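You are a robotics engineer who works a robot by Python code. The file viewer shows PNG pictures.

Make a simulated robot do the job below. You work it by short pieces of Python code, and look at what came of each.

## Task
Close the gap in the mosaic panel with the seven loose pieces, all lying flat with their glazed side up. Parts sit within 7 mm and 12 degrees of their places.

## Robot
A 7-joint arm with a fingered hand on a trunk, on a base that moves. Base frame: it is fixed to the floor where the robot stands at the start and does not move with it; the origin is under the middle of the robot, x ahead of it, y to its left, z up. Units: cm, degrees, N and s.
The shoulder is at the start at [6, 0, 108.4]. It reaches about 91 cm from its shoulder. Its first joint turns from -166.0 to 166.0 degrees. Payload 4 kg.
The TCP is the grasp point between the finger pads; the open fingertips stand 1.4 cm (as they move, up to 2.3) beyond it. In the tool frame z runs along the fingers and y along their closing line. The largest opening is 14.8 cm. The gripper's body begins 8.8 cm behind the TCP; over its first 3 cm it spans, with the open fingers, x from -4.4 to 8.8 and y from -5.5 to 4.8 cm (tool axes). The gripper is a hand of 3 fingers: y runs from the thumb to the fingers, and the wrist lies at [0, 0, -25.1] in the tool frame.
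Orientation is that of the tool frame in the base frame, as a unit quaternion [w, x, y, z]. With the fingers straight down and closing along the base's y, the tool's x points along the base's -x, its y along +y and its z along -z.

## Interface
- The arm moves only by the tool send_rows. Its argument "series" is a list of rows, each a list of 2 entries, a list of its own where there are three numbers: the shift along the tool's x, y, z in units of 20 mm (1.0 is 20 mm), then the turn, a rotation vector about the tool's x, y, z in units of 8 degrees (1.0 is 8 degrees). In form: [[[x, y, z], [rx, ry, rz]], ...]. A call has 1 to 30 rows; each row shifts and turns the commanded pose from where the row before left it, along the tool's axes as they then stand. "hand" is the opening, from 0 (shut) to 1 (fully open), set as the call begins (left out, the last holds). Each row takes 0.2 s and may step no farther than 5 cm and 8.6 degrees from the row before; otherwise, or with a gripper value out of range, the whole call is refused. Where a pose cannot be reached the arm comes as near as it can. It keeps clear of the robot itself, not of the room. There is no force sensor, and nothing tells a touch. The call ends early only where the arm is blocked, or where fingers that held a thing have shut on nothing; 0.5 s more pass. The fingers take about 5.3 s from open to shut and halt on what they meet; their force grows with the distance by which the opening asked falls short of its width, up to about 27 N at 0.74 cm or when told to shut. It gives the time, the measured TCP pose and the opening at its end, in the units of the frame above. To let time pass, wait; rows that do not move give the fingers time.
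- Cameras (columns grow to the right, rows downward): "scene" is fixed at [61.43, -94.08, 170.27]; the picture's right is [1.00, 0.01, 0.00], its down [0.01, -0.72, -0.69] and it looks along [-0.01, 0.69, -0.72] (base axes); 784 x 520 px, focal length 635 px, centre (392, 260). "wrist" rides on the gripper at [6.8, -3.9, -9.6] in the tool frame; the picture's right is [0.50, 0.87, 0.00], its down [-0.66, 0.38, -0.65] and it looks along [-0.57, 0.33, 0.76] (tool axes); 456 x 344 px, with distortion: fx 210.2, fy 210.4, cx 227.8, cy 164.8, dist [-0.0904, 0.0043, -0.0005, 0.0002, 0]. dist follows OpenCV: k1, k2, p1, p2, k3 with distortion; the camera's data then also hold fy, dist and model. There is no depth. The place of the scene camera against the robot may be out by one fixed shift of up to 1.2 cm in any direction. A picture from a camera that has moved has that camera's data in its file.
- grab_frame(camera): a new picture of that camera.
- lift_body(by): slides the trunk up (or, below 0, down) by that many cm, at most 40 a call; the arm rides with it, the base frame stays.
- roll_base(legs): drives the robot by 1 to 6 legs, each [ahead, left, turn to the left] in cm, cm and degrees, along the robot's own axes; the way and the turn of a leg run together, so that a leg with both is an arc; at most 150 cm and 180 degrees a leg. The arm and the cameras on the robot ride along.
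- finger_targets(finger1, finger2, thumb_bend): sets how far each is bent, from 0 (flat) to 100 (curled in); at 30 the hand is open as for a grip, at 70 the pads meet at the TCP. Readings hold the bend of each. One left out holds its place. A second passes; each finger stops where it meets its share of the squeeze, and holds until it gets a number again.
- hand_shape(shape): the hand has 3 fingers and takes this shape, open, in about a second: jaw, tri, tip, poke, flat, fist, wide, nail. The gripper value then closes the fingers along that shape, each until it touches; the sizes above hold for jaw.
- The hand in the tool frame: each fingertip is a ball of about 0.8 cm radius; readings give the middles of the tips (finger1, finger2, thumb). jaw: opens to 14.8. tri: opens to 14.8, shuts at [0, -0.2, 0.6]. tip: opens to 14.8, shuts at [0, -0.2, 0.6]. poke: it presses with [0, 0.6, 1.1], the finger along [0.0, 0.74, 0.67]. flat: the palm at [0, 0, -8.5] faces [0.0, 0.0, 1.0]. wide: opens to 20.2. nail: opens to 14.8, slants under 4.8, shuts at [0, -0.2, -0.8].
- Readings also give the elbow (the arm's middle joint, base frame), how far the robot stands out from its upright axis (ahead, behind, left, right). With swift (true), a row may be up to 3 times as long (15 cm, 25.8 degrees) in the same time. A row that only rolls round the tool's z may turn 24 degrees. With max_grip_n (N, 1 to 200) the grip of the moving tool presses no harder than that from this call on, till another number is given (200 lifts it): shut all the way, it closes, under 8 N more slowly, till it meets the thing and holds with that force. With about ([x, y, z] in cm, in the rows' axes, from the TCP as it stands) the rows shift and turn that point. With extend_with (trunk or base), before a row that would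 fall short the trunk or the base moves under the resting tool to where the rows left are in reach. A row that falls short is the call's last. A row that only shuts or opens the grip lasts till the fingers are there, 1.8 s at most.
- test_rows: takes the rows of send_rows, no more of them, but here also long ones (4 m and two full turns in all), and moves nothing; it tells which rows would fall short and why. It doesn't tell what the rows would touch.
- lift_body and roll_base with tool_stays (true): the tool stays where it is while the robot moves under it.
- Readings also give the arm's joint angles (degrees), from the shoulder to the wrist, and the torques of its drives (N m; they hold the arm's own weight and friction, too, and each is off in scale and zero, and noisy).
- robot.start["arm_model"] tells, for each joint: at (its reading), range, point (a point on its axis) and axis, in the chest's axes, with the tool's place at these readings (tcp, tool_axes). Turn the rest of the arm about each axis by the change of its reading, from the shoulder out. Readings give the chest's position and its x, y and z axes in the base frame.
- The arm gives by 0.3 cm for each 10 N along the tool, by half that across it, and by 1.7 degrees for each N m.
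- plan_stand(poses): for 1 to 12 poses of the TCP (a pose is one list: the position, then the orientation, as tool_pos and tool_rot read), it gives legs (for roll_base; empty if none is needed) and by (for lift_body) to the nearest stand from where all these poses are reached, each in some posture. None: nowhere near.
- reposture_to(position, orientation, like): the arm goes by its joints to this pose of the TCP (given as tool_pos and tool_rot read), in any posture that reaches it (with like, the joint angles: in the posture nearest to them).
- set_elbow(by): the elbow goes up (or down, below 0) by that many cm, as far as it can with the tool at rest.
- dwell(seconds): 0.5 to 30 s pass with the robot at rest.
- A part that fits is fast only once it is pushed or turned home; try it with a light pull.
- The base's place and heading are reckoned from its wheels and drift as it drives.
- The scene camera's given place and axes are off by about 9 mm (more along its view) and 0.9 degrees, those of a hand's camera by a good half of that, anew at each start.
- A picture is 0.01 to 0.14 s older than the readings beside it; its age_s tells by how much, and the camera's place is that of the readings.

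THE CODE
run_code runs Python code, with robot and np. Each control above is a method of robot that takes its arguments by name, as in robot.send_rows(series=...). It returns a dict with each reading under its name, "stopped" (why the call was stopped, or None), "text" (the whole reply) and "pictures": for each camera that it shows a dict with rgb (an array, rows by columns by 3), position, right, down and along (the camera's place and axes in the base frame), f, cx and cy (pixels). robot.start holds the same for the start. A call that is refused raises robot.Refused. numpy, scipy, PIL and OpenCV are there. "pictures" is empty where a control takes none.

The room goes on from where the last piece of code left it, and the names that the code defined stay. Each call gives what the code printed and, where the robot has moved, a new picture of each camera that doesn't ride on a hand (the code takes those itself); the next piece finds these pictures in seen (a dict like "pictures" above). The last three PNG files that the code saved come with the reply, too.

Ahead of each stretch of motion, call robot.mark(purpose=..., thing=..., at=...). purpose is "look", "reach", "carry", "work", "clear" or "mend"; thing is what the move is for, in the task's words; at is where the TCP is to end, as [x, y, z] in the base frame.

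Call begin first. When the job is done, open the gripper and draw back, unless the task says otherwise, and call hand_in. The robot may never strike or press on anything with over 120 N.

Request:
begin()

```text
The code runs in /workdir/runs/start0.
time_s: 0.0
tool_pos: [25.21, -22.64, 110.14]
tool_rot: [0.0, -0.001, 1.0, 0.0]
width: 14.77
shape: jaw
bend: [30.0, 30.0, 30.0]
fingertips: [[7.07, 4.1, 0.64], [-7.07, 4.12, 0.53], [-0.02, -8.19, 0.6]]
joint angles: [16.4, -11.3, -28.9, 118.7, -5.7, 71.3, -133.0]
joint torques: [-0.39, -3.41, 0.43, -6.63, -0.07, 0.02, -0.06]
elbow: [2.23, -0.41, 142.02]
trunk travel left (down, up): [-51.9, 7.1]
robot x, y, heading: [-0.01, 0.28, -0.3]
stands out: [33.4, 28.5, 31.9, 31.8]
chest position: [0.06, 0.04, 108.32]
chest axes: [[1.0, 0.0, 0.0], [0.0, 1.0, 0.0], [0.0, 0.0, 1.0]]
at 0 s; pictures: scene
```

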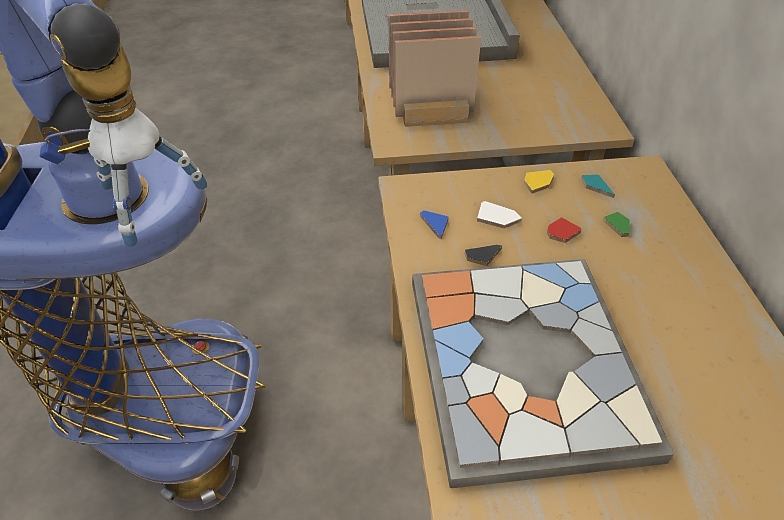

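```python
import pprint
s=robot.start
for k,v in s.items():
    if k=='pictures':
        for c,p in v.items():
            print(c,{a:(b if a!='rgb' else b.shape) for a,b in p.items()})
    else: print(k, v)
from PIL import Image
import cv2
im=s['pictures']['scene']['rgb']
Image.fromarray(im[150:290,400:660]).resize((1560,840),Image.BICUBIC).save('a.png')
Image.fromarray(im[250:500,400:690]).resize((1450,1250),Image.BICUBIC).save('b.png')
w=robot.grab_frame(camera='wrist')
print(w.keys())
p=w['pictures']['wrist']
print({a:(b if a!='rgb' else b.shape) for a,b in p.items()})
Image.fromarray(p['rgb']).resize((912,688),Image.BICUBIC).save('c.png')
```

```text
stopped None
text time_s: 0.0
tool_pos: [25.21, -22.64, 110.14]
tool_rot: [0.0, -0.001, 1.0, 0.0]
width: 14.77
shape: jaw
bend: [30.0, 30.0, 30.0]
fingertips: [[7.07, 4.1, 0.64], [-7.07, 4.12, 0.53], [-0.02, -8.19, 0.6]]
joint angles: [16.4, -11.3, -28.9, 118.7, -5.7, 71.3, -133.0]
joint torques: [-0.39, -3.41, 0.43, -6.63, -0.07, 0.02, -0.06]
elbow: [2.23, -0.41, 142.02]
trunk travel left (down, up): [-51.9, 7.1]
robot x, y, heading: [-0.01, 0.28, -0.3]
stands out: [33.4, 28.5, 31.9, 31.8]
chest position: [0.06, 0.04, 108.32]
chest axes: [[1.0, 0.0, 0.0], [0.0, 1.0, 0.0], [0.0, 0.0, 1.0]]
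time_s 0.0
tool_pos [25.21, -22.64, 110.14]
tool_rot [0.0, -0.001, 1.0, 0.0]
width 14.77
shape jaw
bend [30.0, 30.0, 30.0]
fingertips [[7.07, 4.1, 0.64], [-7.07, 4.12, 0.53], [-0.02, -8.19, 0.6]]
joint angles [16.4, -11.3, -28.9, 118.7, -5.7, 71.3, -133.0]
joint torques [-0.39, -3.41, 0.43, -6.63, -0.07, 0.02, -0.06]
elbow [2.23, -0.41, 142.02]
trunk travel left (down, up) [-51.9, 7.1]
robot x, y, heading [-0.01, 0.28, -0.3]
stands out [33.4, 28.5, 31.9, 31.8]
chest position [0.06, 0.04, 108.32]
chest axes [[1.0, 0.0, 0.0], [0.0, 1.0, 0.0], [0.0, 0.0, 1.0]]
scene {'position': array([ 61.43, -94.08, 170.27]), 'right': array([1.    , 0.0091, 0.    ]), 'down': array([ 0.0065, -0.7199, -0.6941]), 'along': array([-0.0063,  0.6941, -0.7199]), 'f': 634.9, 'cx': 392.0, 'cy': 260.0, 'age_s': 0.08, 'rgb': (520, 784, 3)}
wrist {'position': array([ 18.35, -26.69, 119.46]), 'right': array([-5.002e-01,  8.659e-01,  4.000e-04]), 'down': array([0.6562, 0.3787, 0.6527]), 'along': array([ 0.565 ,  0.3268, -0.7576]), 'f': 210.2, 'cx': 227.8, 'cy': 164.8, 'fy': 210.4, 'dist': array([-0.0904,  0.0043, -0.0005,  0.0002,  0.    ]), 'model': 'radial', 'age_s': 0.024, 'rgb': (344, 456, 3)}
arm_model {'at': [16.42, -11.31, -28.92, 118.69, -5.75, 71.33, -133.02], 'range': [[-164.0, 164.0], [-84.0, 118.0], [-147.0, 147.0], [2.0, 147.0], [-164.0, 164.0], [-115.0, 115.0], [-172.0, 172.0]], 'point': [[6.0, 0.0, -16.17], [6.0, 0.0, 0.02], [4.1, 0.56, 9.92], [2.18, -0.72, 33.65], [9.95, -8.47, 33.78], [25.18, -22.68, 26.74], [25.18, -22.68, 19.74]], 'axis': [[0.0, 0.0, -1.0], [0.2827, 0.9592, 0.0], [-0.1881, 0.0554, 0.9806], [0.7023, 0.7056, 0.0948], [0.6926, -0.6464, -0.3201], [0.6823, 0.7311, 0.0], [0.0, 0.0, -1.0]], 'slides': [False, False, False, False, False, False, False], 'tcp': [25.18, -22.68, 1.67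], 'tool_axes': [[-1.0, 0.0001, 0.0], [0.0001, 1.0, 0.0], [0.0, 0.0, -1.0]]}
dict_keys(['stopped', 'text', 'taken', 'pictures'])
{'position': array([ 18.35, -26.69, 119.46]), 'right': array([-5.002e-01,  8.659e-01,  4.000e-04]), 'down': array([0.6562, 0.3787, 0.6527]), 'along': array([ 0.565 ,  0.3268, -0.7576]), 'f': 210.2, 'cx': 227.8, 'cy': 164.8, 'fy': 210.4, 'dist': array([-0.0904,  0.0043, -0.0005,  0.0002,  0.    ]), 'model': 'radial', 'age_s': 0.024, 'rgb': (344, 456, 3)}
at 0 s; pictures: a.png, b.png, c.png
```

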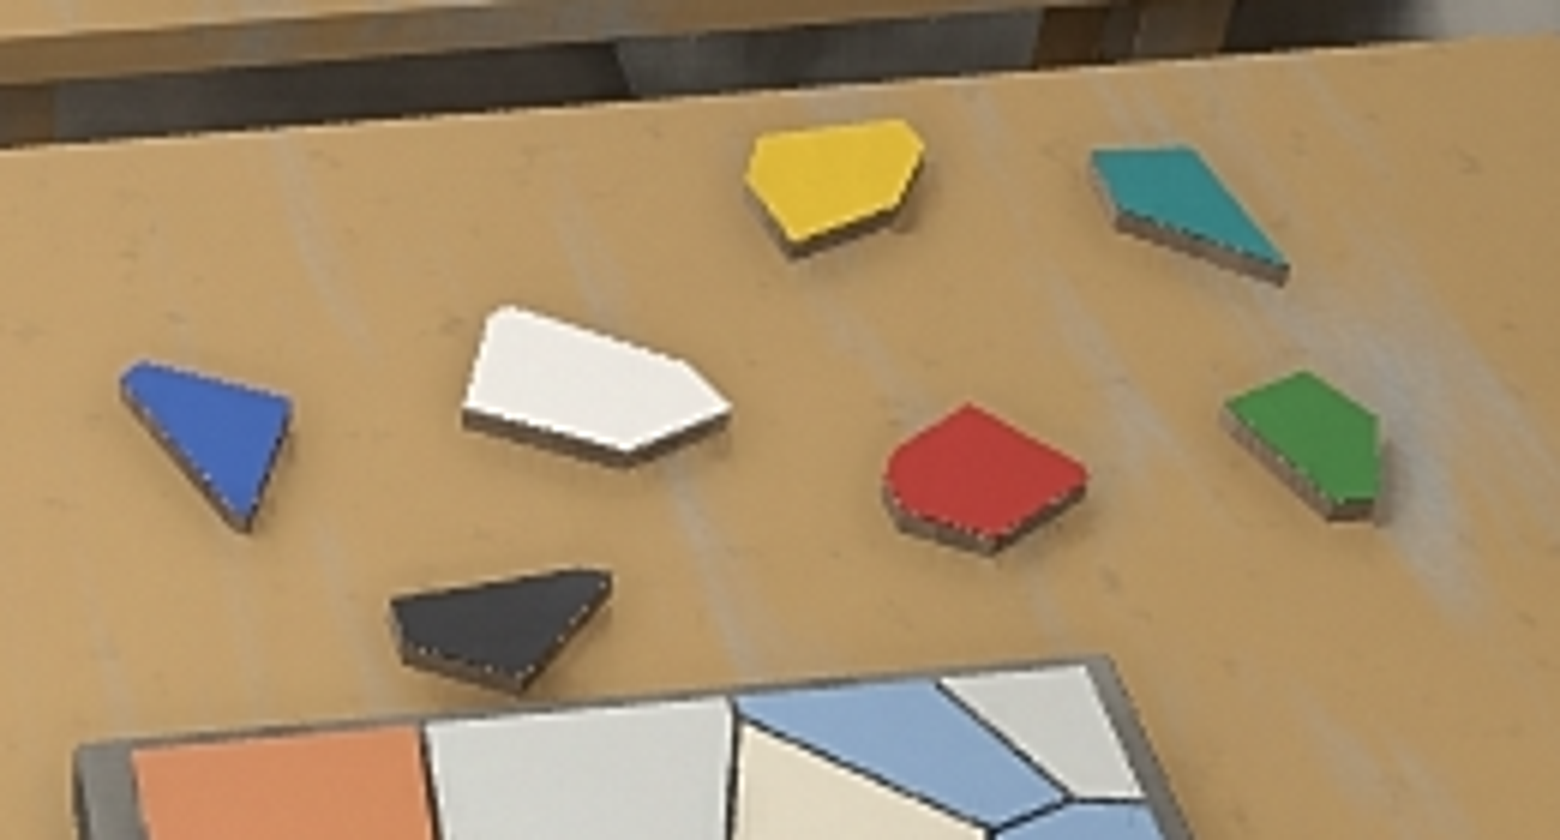

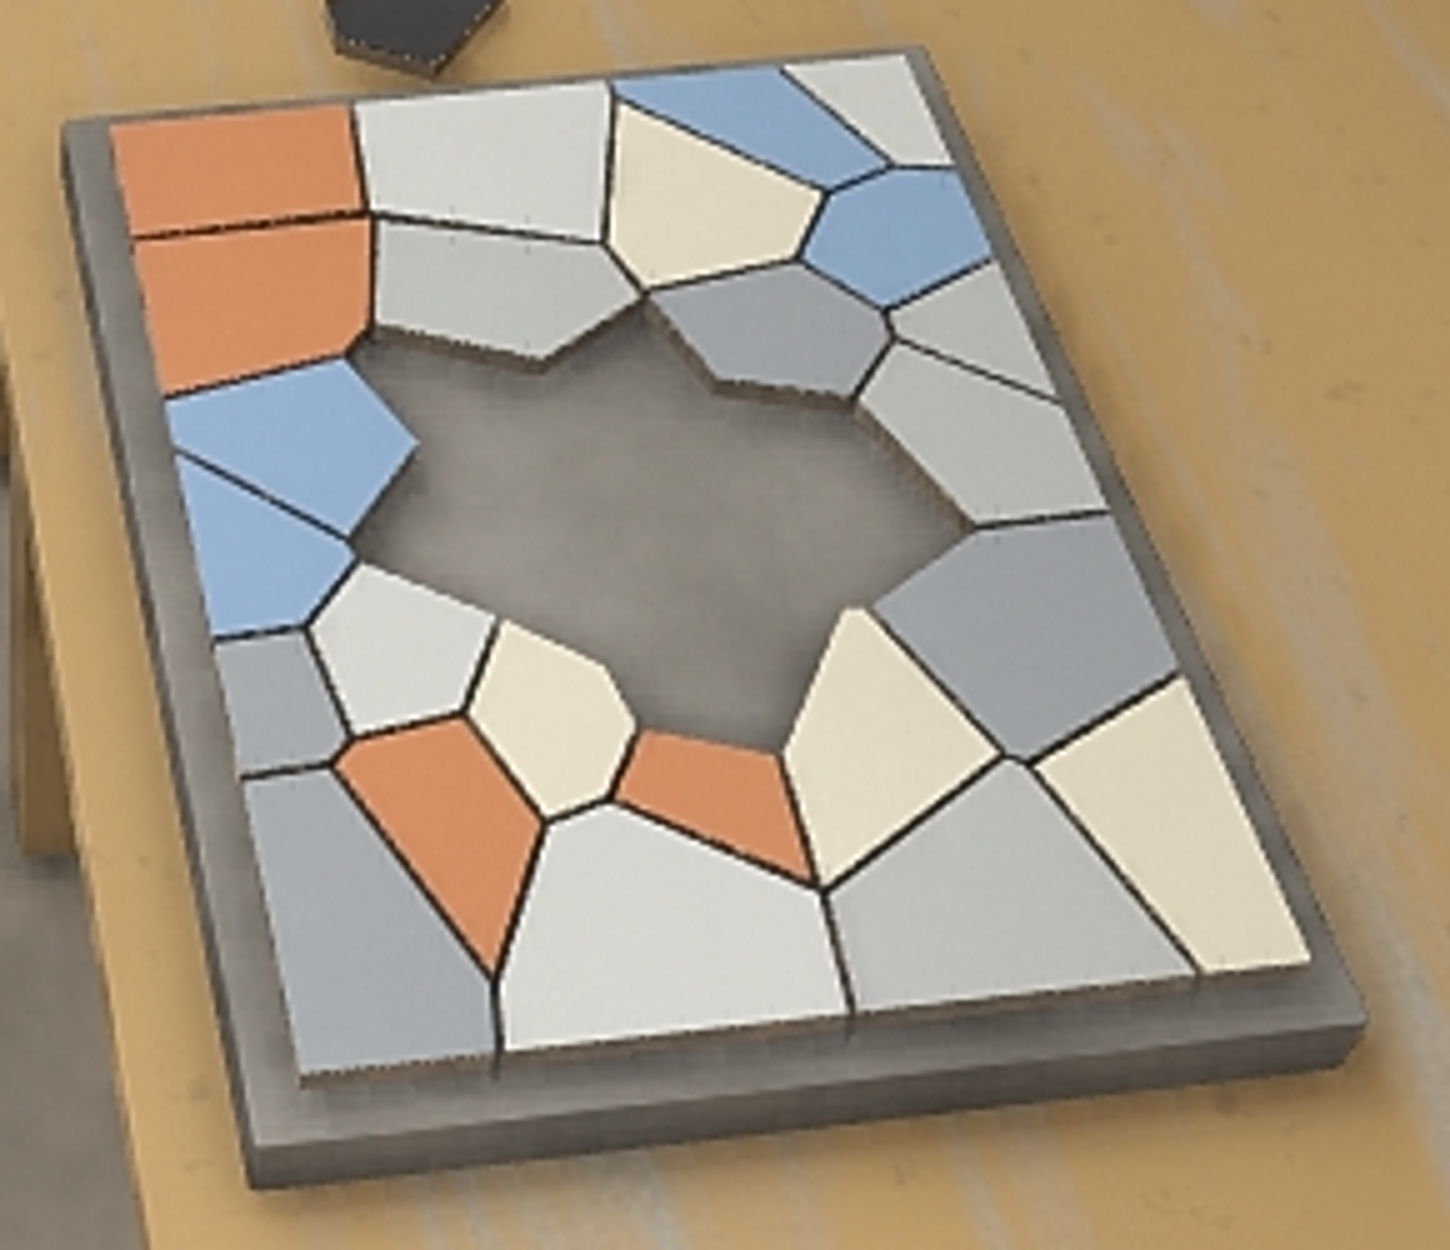

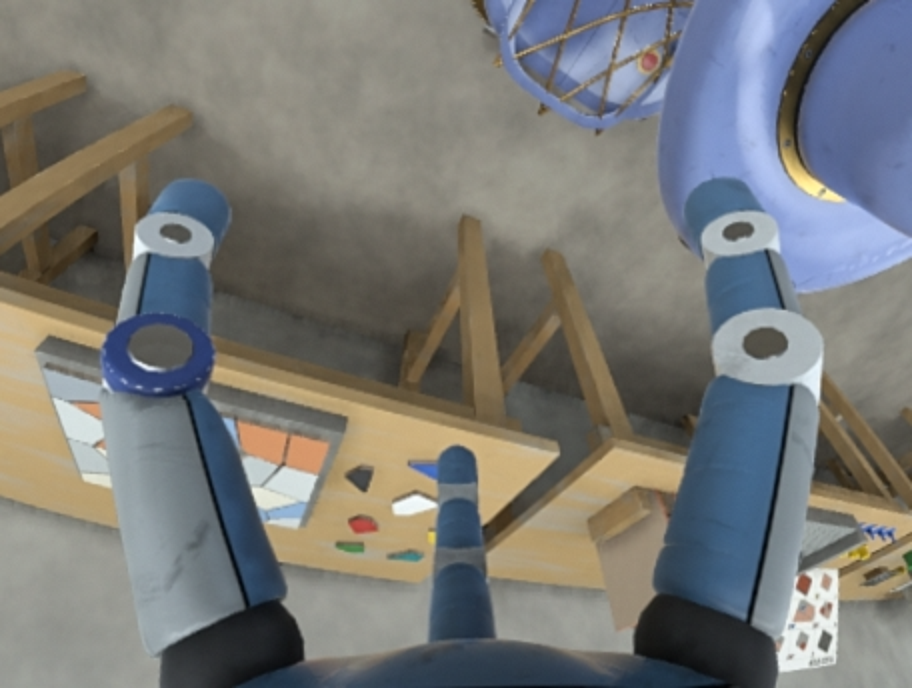

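```python
from scipy.spatial.transform import Rotation as Rot
def cam_R(p): return np.array([p['right'],p['down'],p['along']]).T
def rays(p,uv):
    uv=np.atleast_2d(np.array(uv,float))
    K=np.array([[p['f'],0,p['cx']],[0,p.get('fy',p['f']),p['cy']],[0,0,1]])
    d=np.array(p.get('dist',np.zeros(5)),float)
    n=cv2.undistortPointsIter(uv.reshape(-1,1,2),K,d,None,None,(cv2.TERM_CRITERIA_COUNT|cv2.TERM_CRITERIA_EPS,50,1e-9)).reshape(-1,2)
    r=np.c_[n,np.ones(len(n))]@cam_R(p).T
    return r/np.linalg.norm(r,axis=1)[:,None]
def onplane(p,uv,z):
    r=rays(p,uv); o=np.array(p['position'])
    return o+r*((z-o[2])/r[:,2])[:,None]
def proj(p,X):
    X=np.atleast_2d(np.array(X,float))
    c=(X-np.array(p['position']))@cam_R(p)
    x=c[:,0]/c[:,2];y=c[:,1]/c[:,2]
    k1,k2,p1,p2,k3=p.get('dist',np.zeros(5))
    r2=x*x+y*y;g=1+k1*r2+k2*r2**2+k3*r2**3
    xd=x*g+2*p1*x*y+p2*(r2+2*x*x); yd=y*g+p1*(r2+2*y*y)+2*p2*x*y
    out=np.c_[xd*p['f']+p['cx'],yd*p.get('fy',p['f'])+p['cy']]
    out[(c[:,2]<=0)|(r2>4.5)]=-1000
    return out
def tri(obs):
    A=np.zeros((3,3));b=np.zeros(3)
    for p,uv in obs:
        r=rays(p,uv)[0];M=np.eye(3)-np.outer(r,r);A+=M;b+=M@np.array(p['position'])
    X=np.linalg.solve(A,b)
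    return X,[np.round(proj(p,X)[0]-uv,1) for p,uv in obs]
def rectify(p,z,x0,x1,y0,y1,res):
    xs=np.arange(x0,x1,1/res);ys=np.arange(y1,y0,-1/res)
    X,Y=np.meshgrid(xs,ys)
    uv=proj(p,np.c_[X.ravel(),Y.ravel(),np.full(X.size,z)]).astype(np.float32)
    return cv2.remap(p['rgb'],uv[:,0].reshape(X.shape),uv[:,1].reshape(X.shape),cv2.INTER_CUBIC)
S0=s['pictures']['scene'];W0=p
for n,a,b in [('tablecorner',(379,177),(279,223.5)),('panelcorner',(413,274.5),(173.5,209)),('white',(498.5,213),(207,251.5)),('red',(564,228.5),(181.5,262)),('green',(618,222.5),(175,273)),('teal',(597,183),(203,277.5)),('black',(483,253.5),(180,238.5)),('panelcornernear',(449.5,480),(18,175))]:
    print(n,tri([(S0,a),(W0,b)]))
```

```text
tablecorner (array([57.62412543, 13.97276944, 83.74342707]), [array([-0.1,  0.9]), array([0.4, 0.6])])
panelcorner (array([ 64.41060176, -16.49169565,  85.60380136]), [array([-0.6,  1.7]), array([0.5, 1.2])])
white (array([82.02696057,  1.75862163, 84.80521961]), [array([ 0.1, -0.3]), array([-0.1, -0.2])])
red (array([94.3448805 , -2.86246613, 84.96837492]), [array([ 0.1, -0.3]), array([-0.1, -0.1])])
green (array([105.15719406,  -1.45539442,  85.27393838]), [array([ 0., -0.]), array([0., 0.])])
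teal (array([103.58182528,  10.53903179,  85.28642798]), [array([-0.1,  0.7]), array([0.2, 0.3])])
black (array([77.87173604, -9.80640687, 85.09905445]), [array([ 0.3, -1.2]), array([-0.3, -0.6])])
panelcornernear (array([ 69.42892798, -54.80615953,  87.07499743]), [array([ 3.4, -4.8]), array([-1.6, -3. ])])
at 0 s; pictures: none, as the robot has not moved
```

```python
fr=[robot.grab_frame(camera='scene')['pictures']['scene'] for i in range(6)]
print([np.abs(f['rgb'].astype(float)-S0['rgb']).mean() for f in fr])
SA=dict(S0);SA['rgb']=np.mean([f['rgb'] for f in fr],axis=0).astype(np.uint8)
Image.fromarray(rectify(SA,85,55,115,-18,20,22)).save('a.png')
Image.fromarray(rectify(SA,87.5,55,115,-60,-10,22)).save('b.png')
```

```text
[np.float64(0.8005044806384092), np.float64(0.7994611787022501), np.float64(0.7989517922553637), np.float64(0.8008135465724752), np.float64(0.7987964416535845), np.float64(0.798917451596023)]
at 0 s; pictures: a.png, b.png
```

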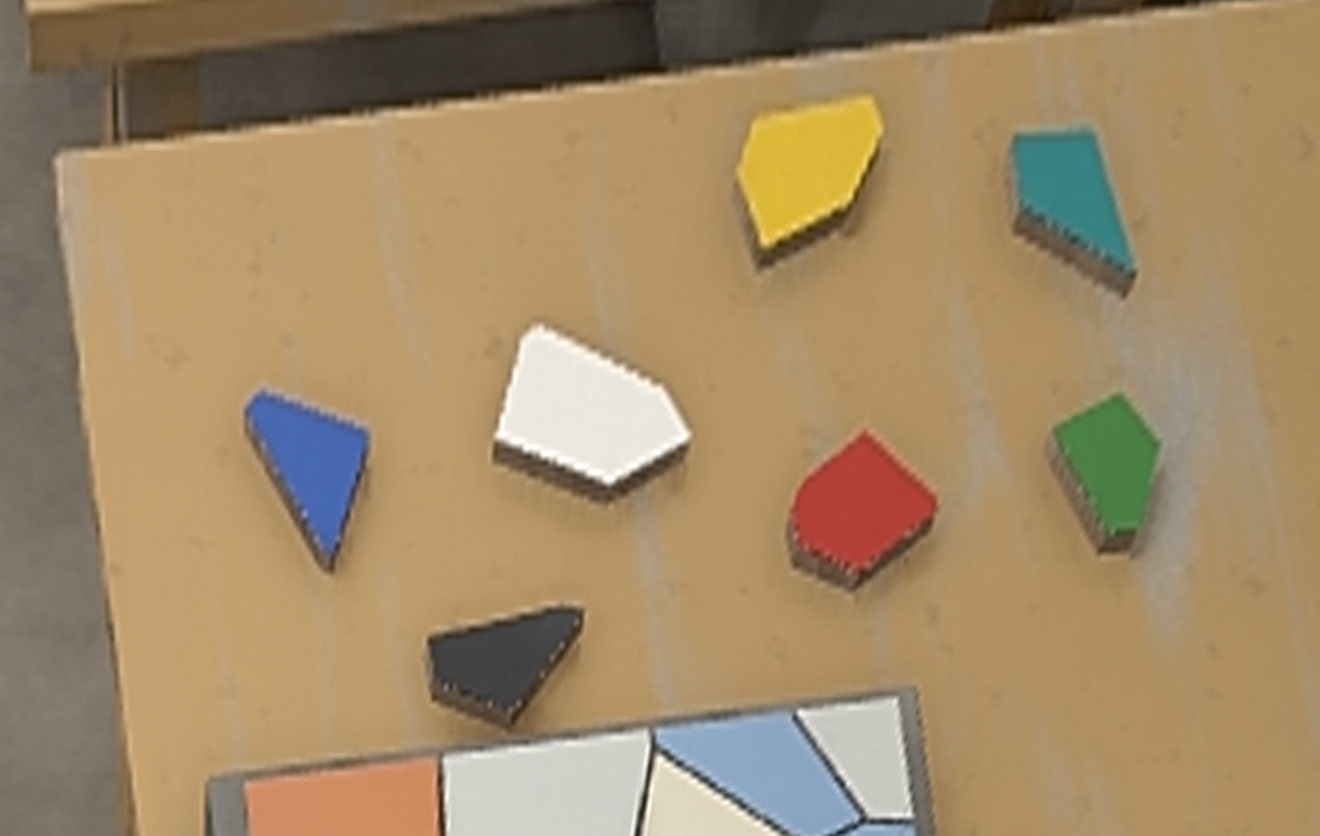

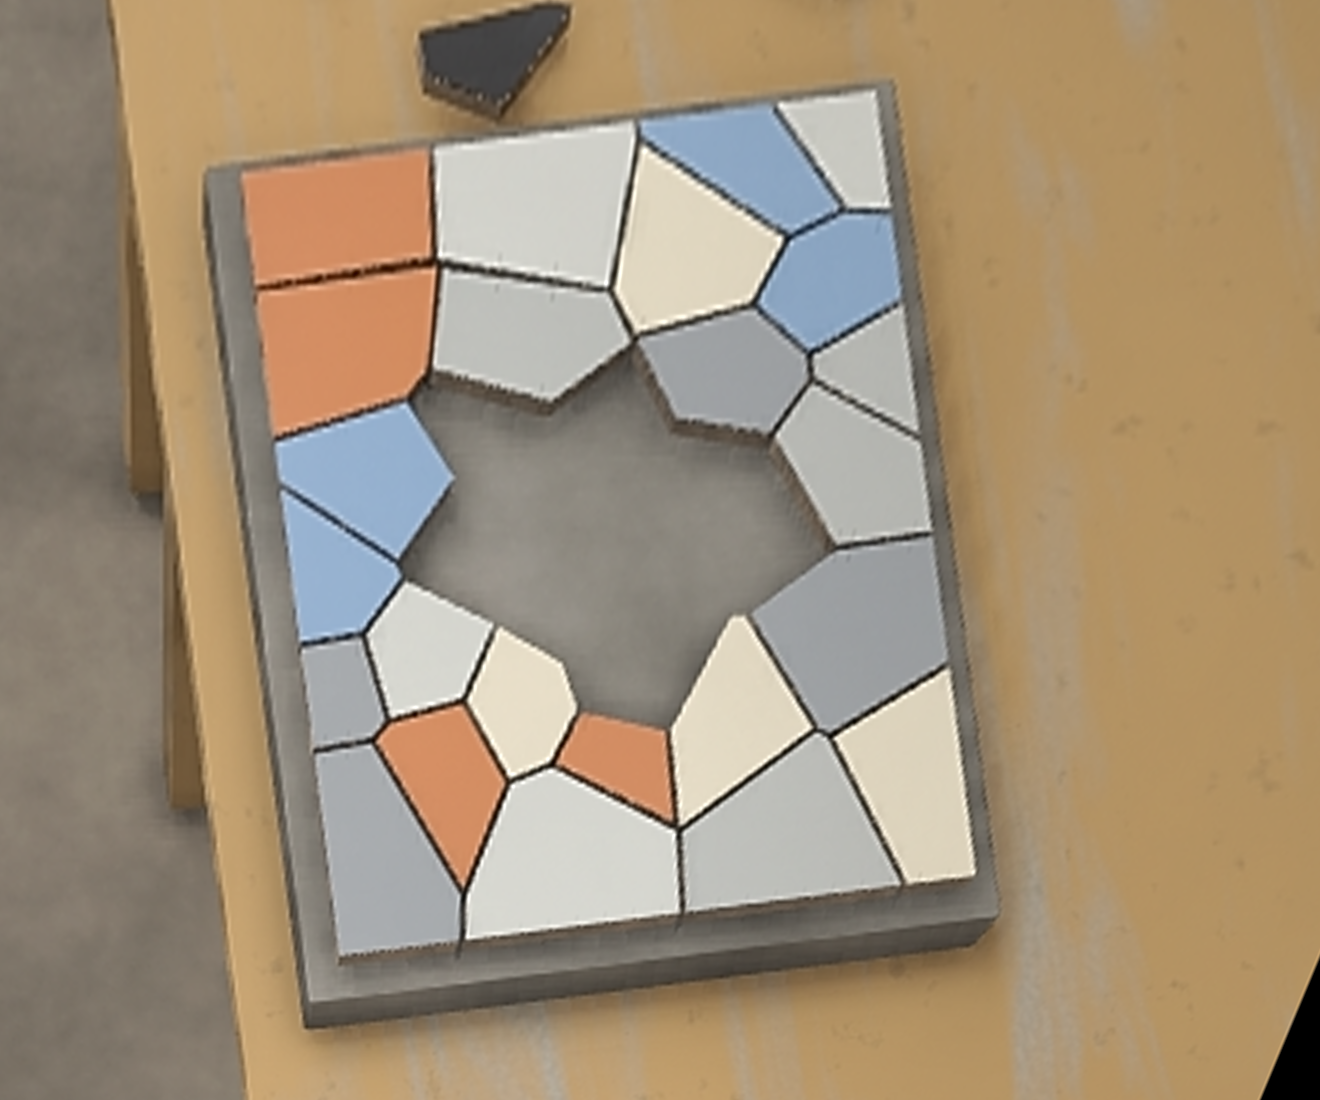

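```python
pix={'blue':[(245,408),(261,391),(370,428),(330,555),(248,420)],
'white':[(523,332),(541,323),(664,384),(691,435),(611,485),(496,437)],
'yellow':[(754,116),(873,96),(883,130),(848,203),(764,249),(737,176)],
'teal':[(1014,133),(1094,128),(1137,272),(1020,207)],
'red':[(866,429),(936,494),(937,510),(857,571),(794,541),(790,510),(803,484)],
'green':[(1121,392),(1161,440),(1135,531),(1106,534),(1053,430)],
'black':[(428,638),(562,604),(584,607),(583,619),(514,708),(434,681)]}
P0={k:np.array([(55+u/22,20-v/22) for u,v in v_][::-1]) for k,v_ in pix.items()}
G0=np.array([(55+u/22,-10-v/22) for u,v in [(432,372),(552,400),(634,340),(675,418),(772,434),(834,547),(750,612),(733,615),(670,730),(580,712),(563,663),(497,626),(404,579),(400,560),(455,477),(410,400)]][::-1])
def area(P): return 0.5*np.sum(P[:,0]*np.roll(P[:,1],-1)-P[:,1]*np.roll(P[:,0],-1))
def cent(P):
    c=P[:,0]*np.roll(P[:,1],-1)-P[:,1]*np.roll(P[:,0],-1)
    return ((P+np.roll(P,-1,0))*c[:,None]).sum(0)/(3*c.sum())
def edges(P): return np.linalg.norm(np.roll(P,-1,0)-P,axis=1)
for k,P in P0.items(): print(k,round(area(P),1),cent(P).round(1),edges(P).round(1))
print(area(G0),edges(G0).round(1),sum(area(P) for P in P0.values()),sum(edges(P).sum() for P in P0.values()))
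try:
    import shapely; print(shapely.__version__)
except Exception as e: print(e)
try:
    import matplotlib; print('mpl')
except Exception as e: print(e)
import os,time; print(os.cpu_count())
```

```text
blue 20.4 [69.1 -0.8] [7.2 6.1 5.2 1.1 0.6]
white 39.3 [81.6  1.4] [5.7 4.3 2.6 6.2 0.9 4.9]
yellow 29.6 [91.6 12.6] [3.5 4.4 3.7 1.6 5.5 2.8]
teal 20.7 [103.7  11.4] [6.1 6.8 3.6 3.4]
red 25.5 [94.1 -2.9] [1.3 1.4 3.2 4.6 0.7 4.3 3.8]
green 18.6 [105.5  -0.9] [5.3 1.3 4.3 2.8 3.5]
black 19.4 [77.9 -9.7] [3.8 5.1 0.5 1.  6.3 2. ]
201.84090909090912 [4.1 4.5 0.9 4.7 3.4 2.4 4.2 6.  0.8 4.8 5.9 4.5 4.  4.6 5.6 1.6] 173.38429752066122 141.6241242495815
No module named 'shapely'
No module named 'matplotlib'
2
at 0 s; pictures: none, as the robot has not moved
```

```python
from scipy.optimize import least_squares, minimize
def R2(a): return np.array([[np.cos(a),-np.sin(a)],[np.sin(a),np.cos(a)]])
L0={k:P-cent(P) for k,P in P0.items()}
res=8;org=G0.min(0)-2;sz=((G0.max(0)+2-org)*res).astype(int)
def ras(P):
    m=np.zeros((sz[1],sz[0]),np.uint8);cv2.fillPoly(m,[np.round((P-org)*res*16).astype(np.int32)],1,shift=4);return m
gm=ras(G0)
from scipy.signal import fftconvolve
from scipy.ndimage import maximum_filter
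angs=np.radians(np.arange(0,360,4))
KS=48
def kern(P):
    m=np.zeros((2*KS+1,2*KS+1),np.uint8);cv2.fillPoly(m,[np.round((P*res+KS)*16).astype(np.int32)],1,shift=4)
    d=cv2.distanceTransform(1-m,cv2.DIST_L2,5)
    ring=((d>0)&(d<=4.5)).astype(np.float32)
    return ring-4*m.astype(np.float32)
KK={k:[kern(L@R2(a).T) for a in angs] for k,L in L0.items()}
def cands(occ,k,n=3):
    o=cv2.copyMakeBorder(occ.astype(np.float32),KS,KS,KS,KS,cv2.BORDER_CONSTANT,value=1)
    out=[]
    for a,K in zip(angs,KK[k]):
        sc=cv2.matchTemplate(o,K,cv2.TM_CCORR)
        _,mx,_,loc=cv2.minMaxLoc(sc);out.append((mx,a,org+np.array(loc)/res))
    v=np.array([o[0] for o in out]);ok=(v>=maximum_filter(v,7,mode='wrap'))
    return sorted([o for o,f in zip(out,ok) if f],key=lambda o:-o[0])[:n]
t=time.time()
beam=[(0,{},1-gm)]
for depth in range(7):
    nb=[]
    for sc,pl,occ in beam:
        for k in L0:
            if k in pl: continue
            for mx,a,c in cands(occ,k,2):
                q=dict(pl);q[k]=(a,c);nb.append((sc+mx,q,np.maximum(occ,ras(L0[k]@R2(a).T+c))))
    nb.sort(key=lambda b:-b[0]);beam=[];seen_=set()
    for b in nb:
        key=tuple(sorted((k,int(np.degrees(v[0])//20),int(v[1][0]//3),int(v[1][1]//3)) for k,v in b[1].items()))
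        if key in seen_: continue
        seen_.add(key);beam.append(b)
        if len(beam)>=8:break
    print(depth,[round(b[0]) for b in beam],time.time()-t)
COL={'blue':(50,80,200),'white':(240,240,240),'yellow':(230,190,40),'teal':(40,140,140),'red':(200,40,40),'green':(50,150,50),'black':(40,40,40)}
def drawsol(G,polys,name,sc=45,extra=None):
    o=G.min(0)-3;s_=((G.max(0)+3-o)*sc).astype(int)
    im=np.full((s_[1],s_[0],3),200,np.uint8)
    f=lambda P:np.round(np.c_[(P[:,0]-o[0])*sc,s_[1]-(P[:,1]-o[1])*sc]).astype(np.int32)
    cv2.fillPoly(im,[f(G)],(120,120,110))
    for k,P in polys.items():
        cv2.fillPoly(im,[f(P)],COL[k],cv2.LINE_AA)
    for k,P in polys.items():
        c=cent(P)
        for i,q in enumerate(f(c+(P-c)*0.85)): cv2.putText(im,str(i),(int(q[0])-5,int(q[1])+5),0,0.5,(255,0,255),1)
    cv2.polylines(im,[f(G)],True,(0,0,0),1,cv2.LINE_AA)
    if extra: extra(im,f)
    Image.fromarray(im).save(name)
sol=beam[0][1]
print({k:(round(np.degrees(v[0])),v[1].round(1)) for k,v in sol.items()})
drawsol(G0,{k:L0[k]@R2(a).T+c for k,(a,c) in sol.items()},'a.png')
```

```text
0 [463, 361, 336, 328, 326, 324, 318, 317] 1.0165762901306152
1 [827, 802, 799, 795, 789, 787, 772, 767] 7.2604827880859375
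2 [1196, 1185, 1164, 1164, 1163, 1162, 1154, 1151] 13.087884426116943
3 [1597, 1569, 1558, 1548, 1546, 1544, 1541, 1539] 18.082521438598633
4 [1959, 1949, 1945, 1933, 1932, 1929, 1916, 1915] 21.65815496444702
5 [2334, 2333, 2311, 2294, 2282, 2282, 2280, 2278] 24.13998818397522
6 [2741, 2687, 2665, 2644, 2630, 2628, 2622, 2617] 25.299975633621216
{'white': (140, array([ 88.8, -33.2])), 'yellow': (188, array([ 82.4, -29.6])), 'blue': (40, array([ 83.9, -34.1])), 'green': (228, array([ 76.9, -29.4])), 'red': (196, array([ 76.6, -34.8])), 'black': (8, array([ 84.6, -40.7])), 'teal': (52, array([ 83.1, -37.4]))}
at 0 s; pictures: a.png
```

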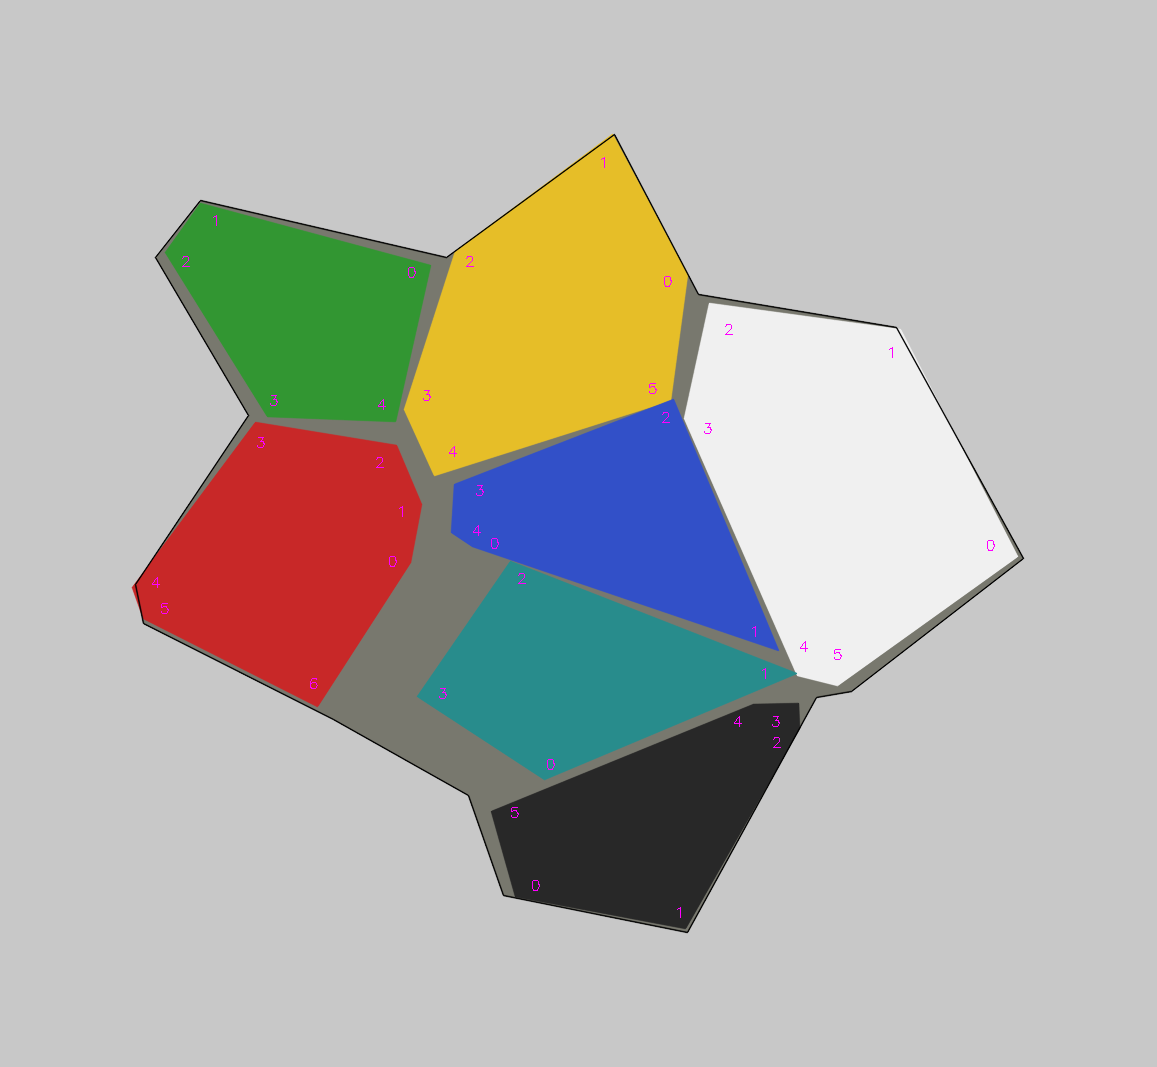

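```python
Image.fromarray(SA['rgb'][0:520,0:300]).resize((900,1560),Image.BICUBIC).save('a.png')
Image.fromarray(W0['rgb']).resize((456*3,344*3),Image.BICUBIC).save('b.png')
def Rtool(yaw): # yaw (deg) about base z from the reference down pose
    return Rot.from_euler('z',yaw,degrees=True)*Rot.from_quat([0,1,0,0])
def q_of(R): 
    q=R.as_quat();return [float(q[3]),float(q[0]),float(q[1]),float(q[2])]
def R_of(q): return Rot.from_quat([q[1],q[2],q[3],q[0]])
poses=[[*cent(P).round(1).tolist(),86.3]+q_of(Rtool(0)) for P in P0.values()]+[[*sol[k][1].round(1).tolist(),90]+q_of(Rtool(0)) for k in ['white','black','red','green']]
print(robot.plan_stand(poses=poses))
print('feet',onplane(W0,[(235,108.5),(276,126),(92,57),(40,40)],0))
print('table edge',onplane(S0,[(379,177),(430,519),(660,156)],84))
print('table edge w',onplane(W0,[(279,221),(0,137),(279,226),(0,143)],84))
```

```text
{'stopped': None, 'text': 'legs: [[52.5, -22.5, 0.0]]\nby: -20.0', 'legs': [[52.5, -22.5, 0.0]], 'by': -20.0, 'pictures': {}}
feet [[ 6.58451546e+01  5.90571362e+00  0.00000000e+00]
 [ 6.28725023e+01  3.53681409e+01  0.00000000e+00]
 [ 7.73506030e+01 -7.82084686e+01  0.00000000e+00]
 [ 8.12145633e+01 -1.07835629e+02 -1.42108547e-14]]
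table edge [[ 57.64202778  13.97341083  84.        ]
 [ 66.26393649 -59.59350856  84.        ]
 [120.45381067  22.02744013  84.        ]]
table edge w [[ 56.14150084  12.53999085  84.        ]
 [ 63.49247286 -60.33547445  84.        ]
 [ 58.2054999   14.2458756   84.        ]
 [ 65.54815764 -60.62471456  84.        ]]
at 0 s; pictures: scene, a.png, b.png
```

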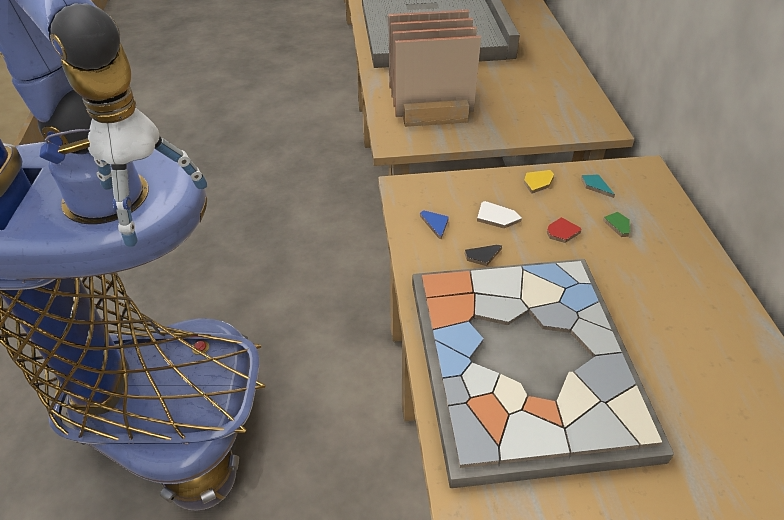

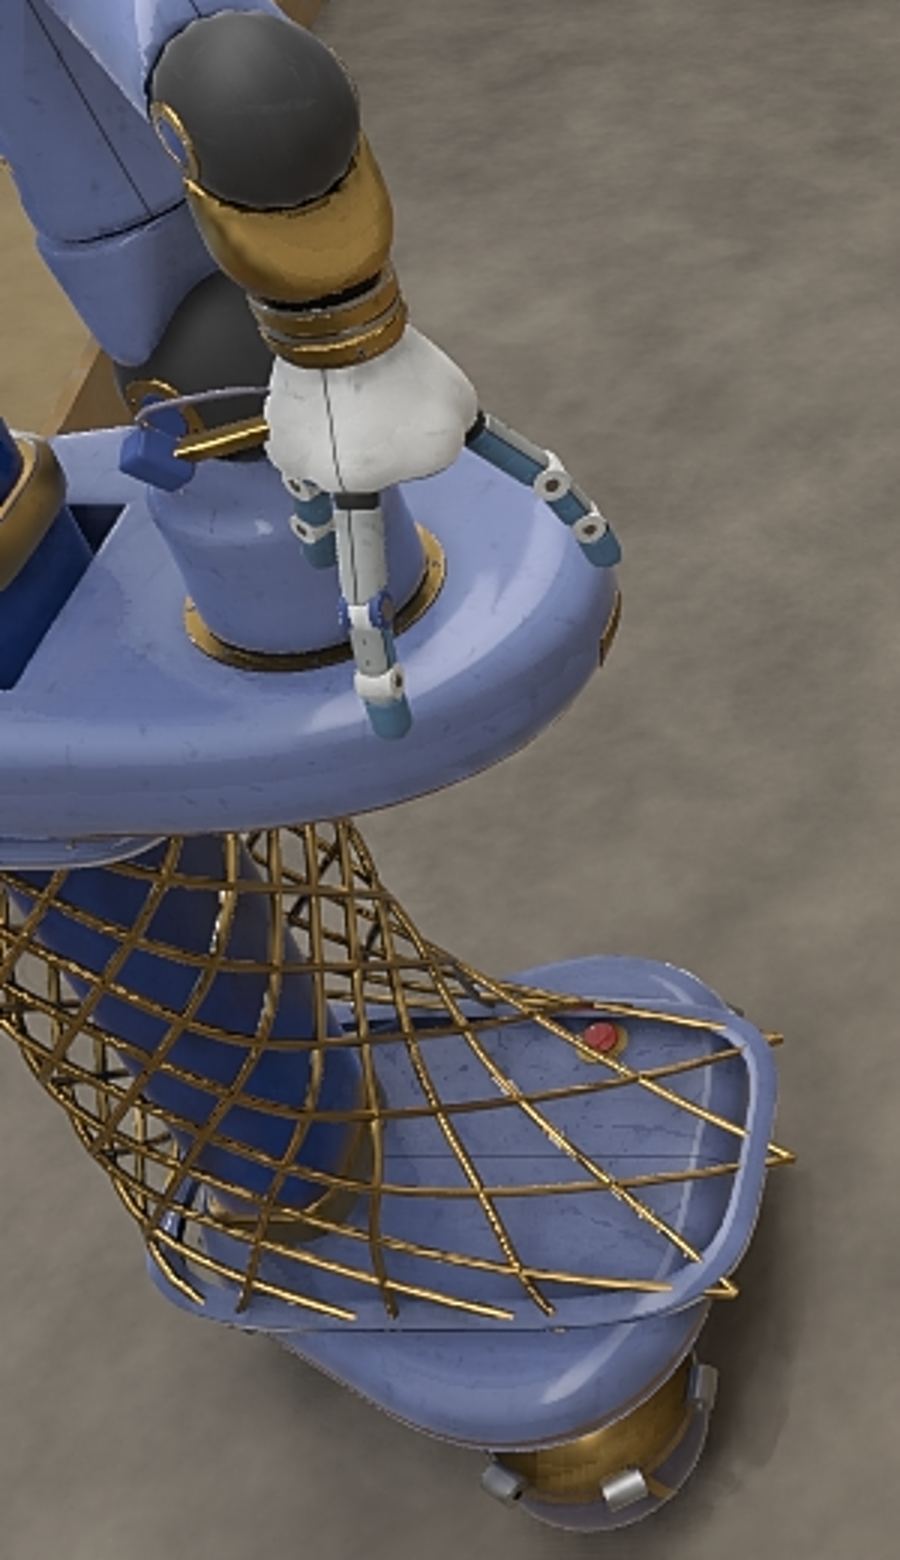

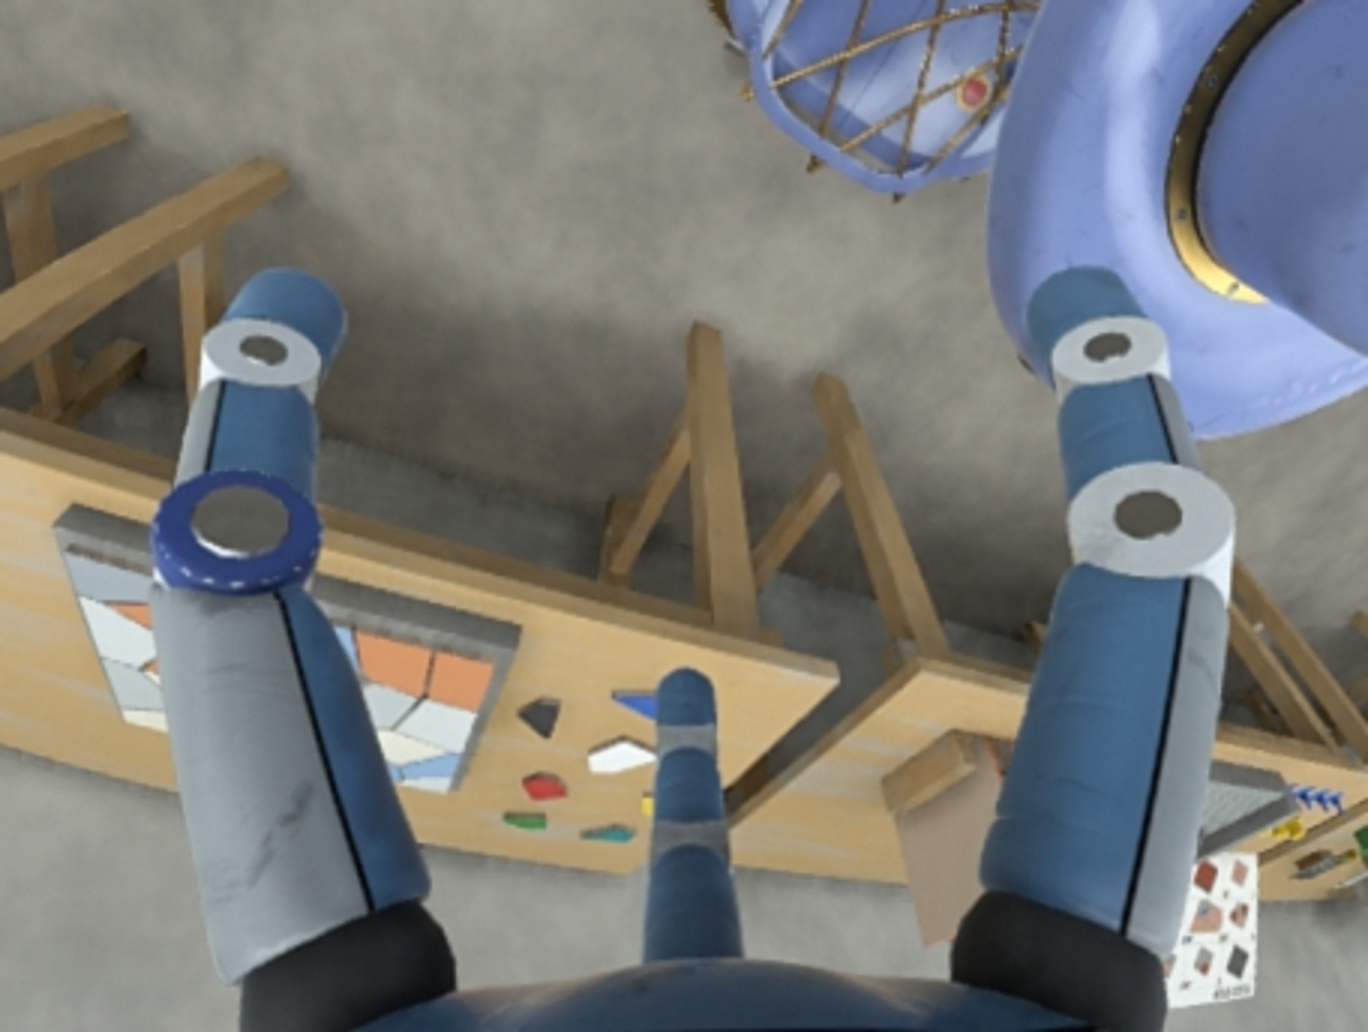

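```python
ringS=np.array([(185,622),(195,645),(230,664),(280,671),(330,667),(410,632),(438,598),(445,572),(438,545)])/3
ringW=np.array([(1270,0),(1215,55),(1180,125),(1166,200),(1178,260),(1210,292),(1245,303)])/3
def f(x):
    z,r=x
    return np.r_[np.linalg.norm(onplane(S0,ringS,z)[:,:2]-[6,0],axis=1)-r,np.linalg.norm(onplane(W0,ringW,z)[:,:2]-[6,0],axis=1)-r]
o=least_squares(f,[90,8]);print(o.x,o.fun.round(1))
zt=o.x[0]
def grid(im,x0,x1,y0,y1,res,step=5):
    im=im.copy()
    for x in np.arange(np.ceil(x0/step)*step,x1,step):
        u=int((x-x0)*res);cv2.line(im,(u,0),(u,im.shape[0]),(255,0,0),1);cv2.putText(im,'%g'%x,(u+2,12),0,0.4,(255,255,0))
    for y in np.arange(np.ceil(y0/step)*step,y1,step):
        v=int((y1-y)*res);cv2.line(im,(0,v),(im.shape[1],v),(255,0,0),1);cv2.putText(im,'%g'%y,(2,v-2),0,0.4,(255,255,0))
    return im
a=grid(rectify(SA,zt,-20,35,-35,30,14),-20,35,-35,30,14);b=grid(rectify(W0,zt,-20,35,-35,30,14),-20,35,-35,30,14)
Image.fromarray(np.hstack([a,b])).save('a.png')
Image.fromarray(SA['rgb'][0:460,320:480]).resize((160*3,460*3),Image.BICUBIC).save('b.png')
Image.fromarray(SA['rgb'][120:200,340:680]).resize((340*4,80*4),Image.BICUBIC).save('c.png')
```

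```text
[91.13277547  8.48276212] [ 0.3  0.6  0.6  0.5  0.6  0.2 -0.5 -1.1 -1.5 -1.2 -0.5 -0.1  0.3  0.6
  0.6  0.5]
at 0 s; pictures: a.png, b.png, c.png
```

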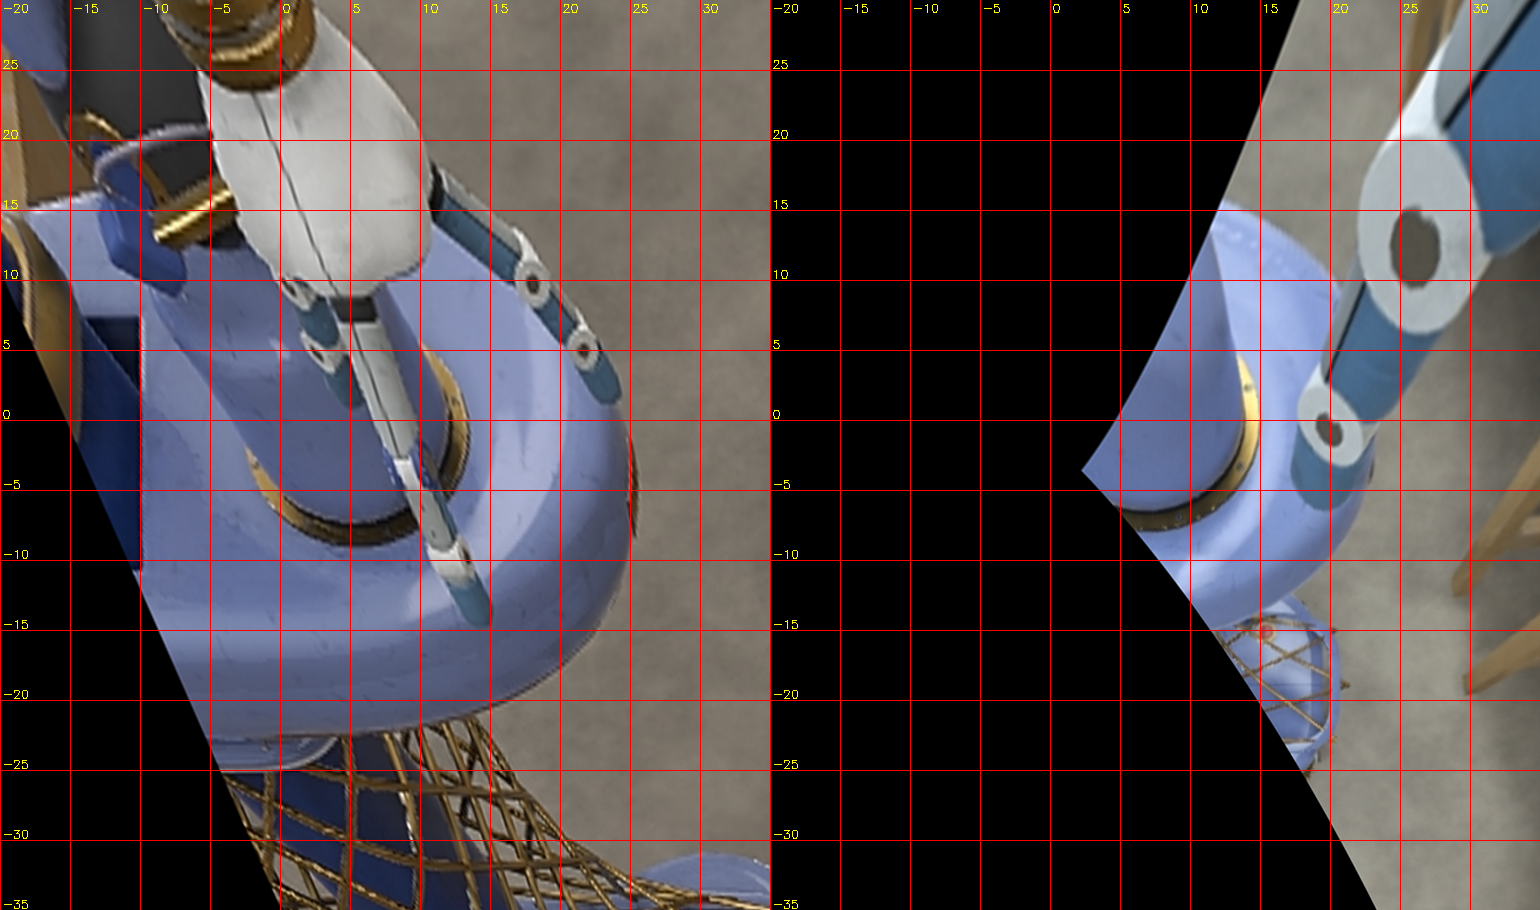

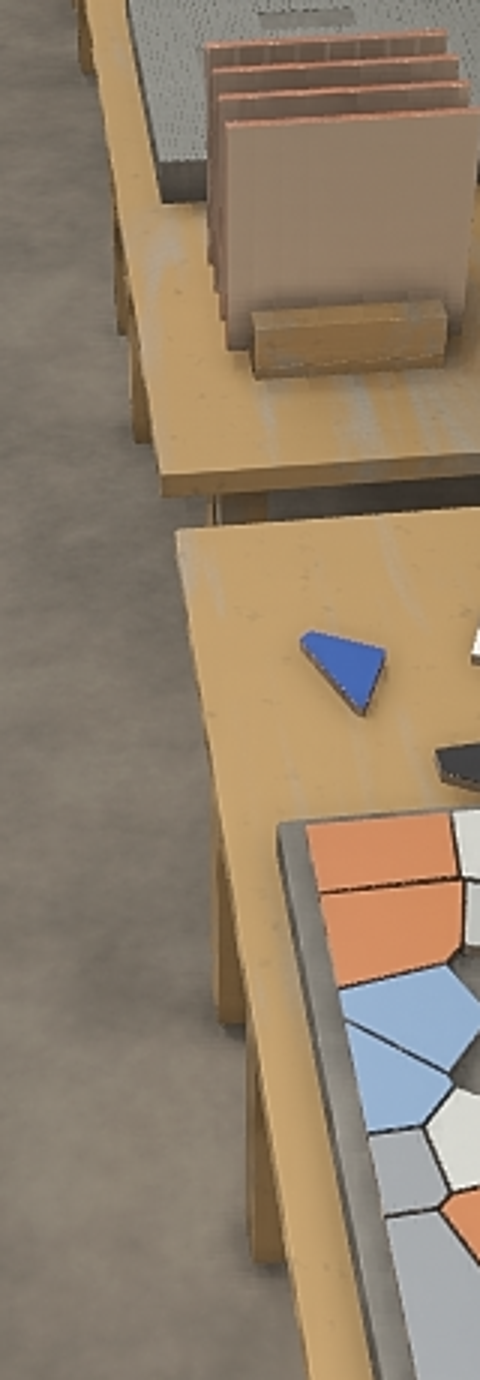

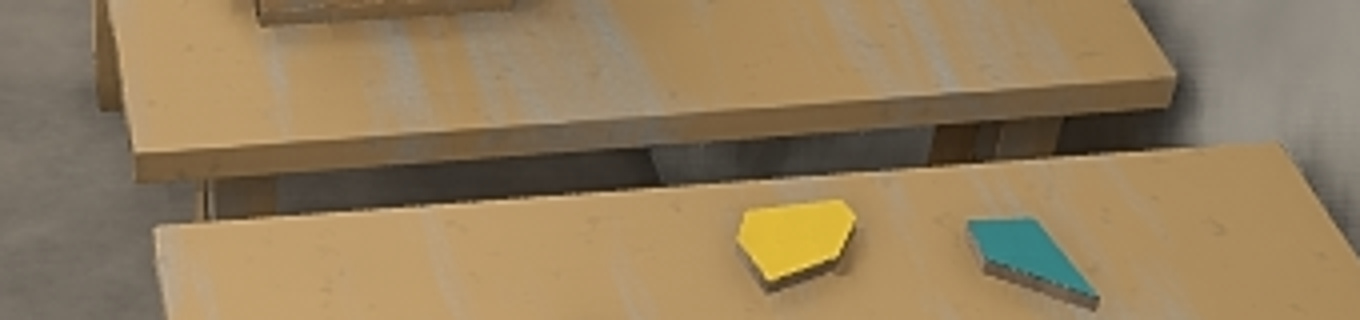

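```python
for a,b in [((600,1037),(973,90)),((783,1040),(897,200)),((795,1158),(810,168)),((738,1292),(742,97)),((960+265,1263),(703,322)),((960+232,1022),(827,375))]:
    print(tri([(S0,np.array(a)/3),(W0,np.array(b)/3)]))
print(onplane(S0,np.array([(960+252,1263),(960+280,1263),(960+220,1022)])/3,0))
a=grid(rectify(SA,10,-20,90,-50,50,7),-20,90,-50,50,7,10);b=grid(rectify(SA,25,-20,90,-50,50,7),-20,90,-50,50,7,10)
Image.fromarray(np.hstack([a,b])).save('a.png')
```

```text
(array([ 8.24460738, 10.04322091, 28.44923134]), [array([ 2.2, -1.6]), array([ 0., -2.])])
(array([24.36518281, 11.67677915, 26.12500532]), [array([ 1.8, -1.9]), array([-0.3, -1.7])])
(array([27.4126646 , -1.4958149 , 26.46397832]), [array([ 1.6, -1.5]), array([-0.2, -1.4])])
(array([ 24.67597558, -14.34227902,  26.17772685]), [array([ 2.4, -1.8]), array([-0.2, -2. ])])
(array([65.89400272,  5.28423058, -2.56008447]), [array([ 1.3, -1.9]), array([-0.3, -1.1])])
(array([62.37928271, 34.63673727, -1.23267658]), [array([ 1., -2.]), array([-0.4, -1. ])])
[[64.13803468  3.17298096  0.        ]
 [66.93189166  3.19840506  0.        ]
 [60.71905714 32.90328047  0.        ]]
at 0 s; pictures: a.png
```

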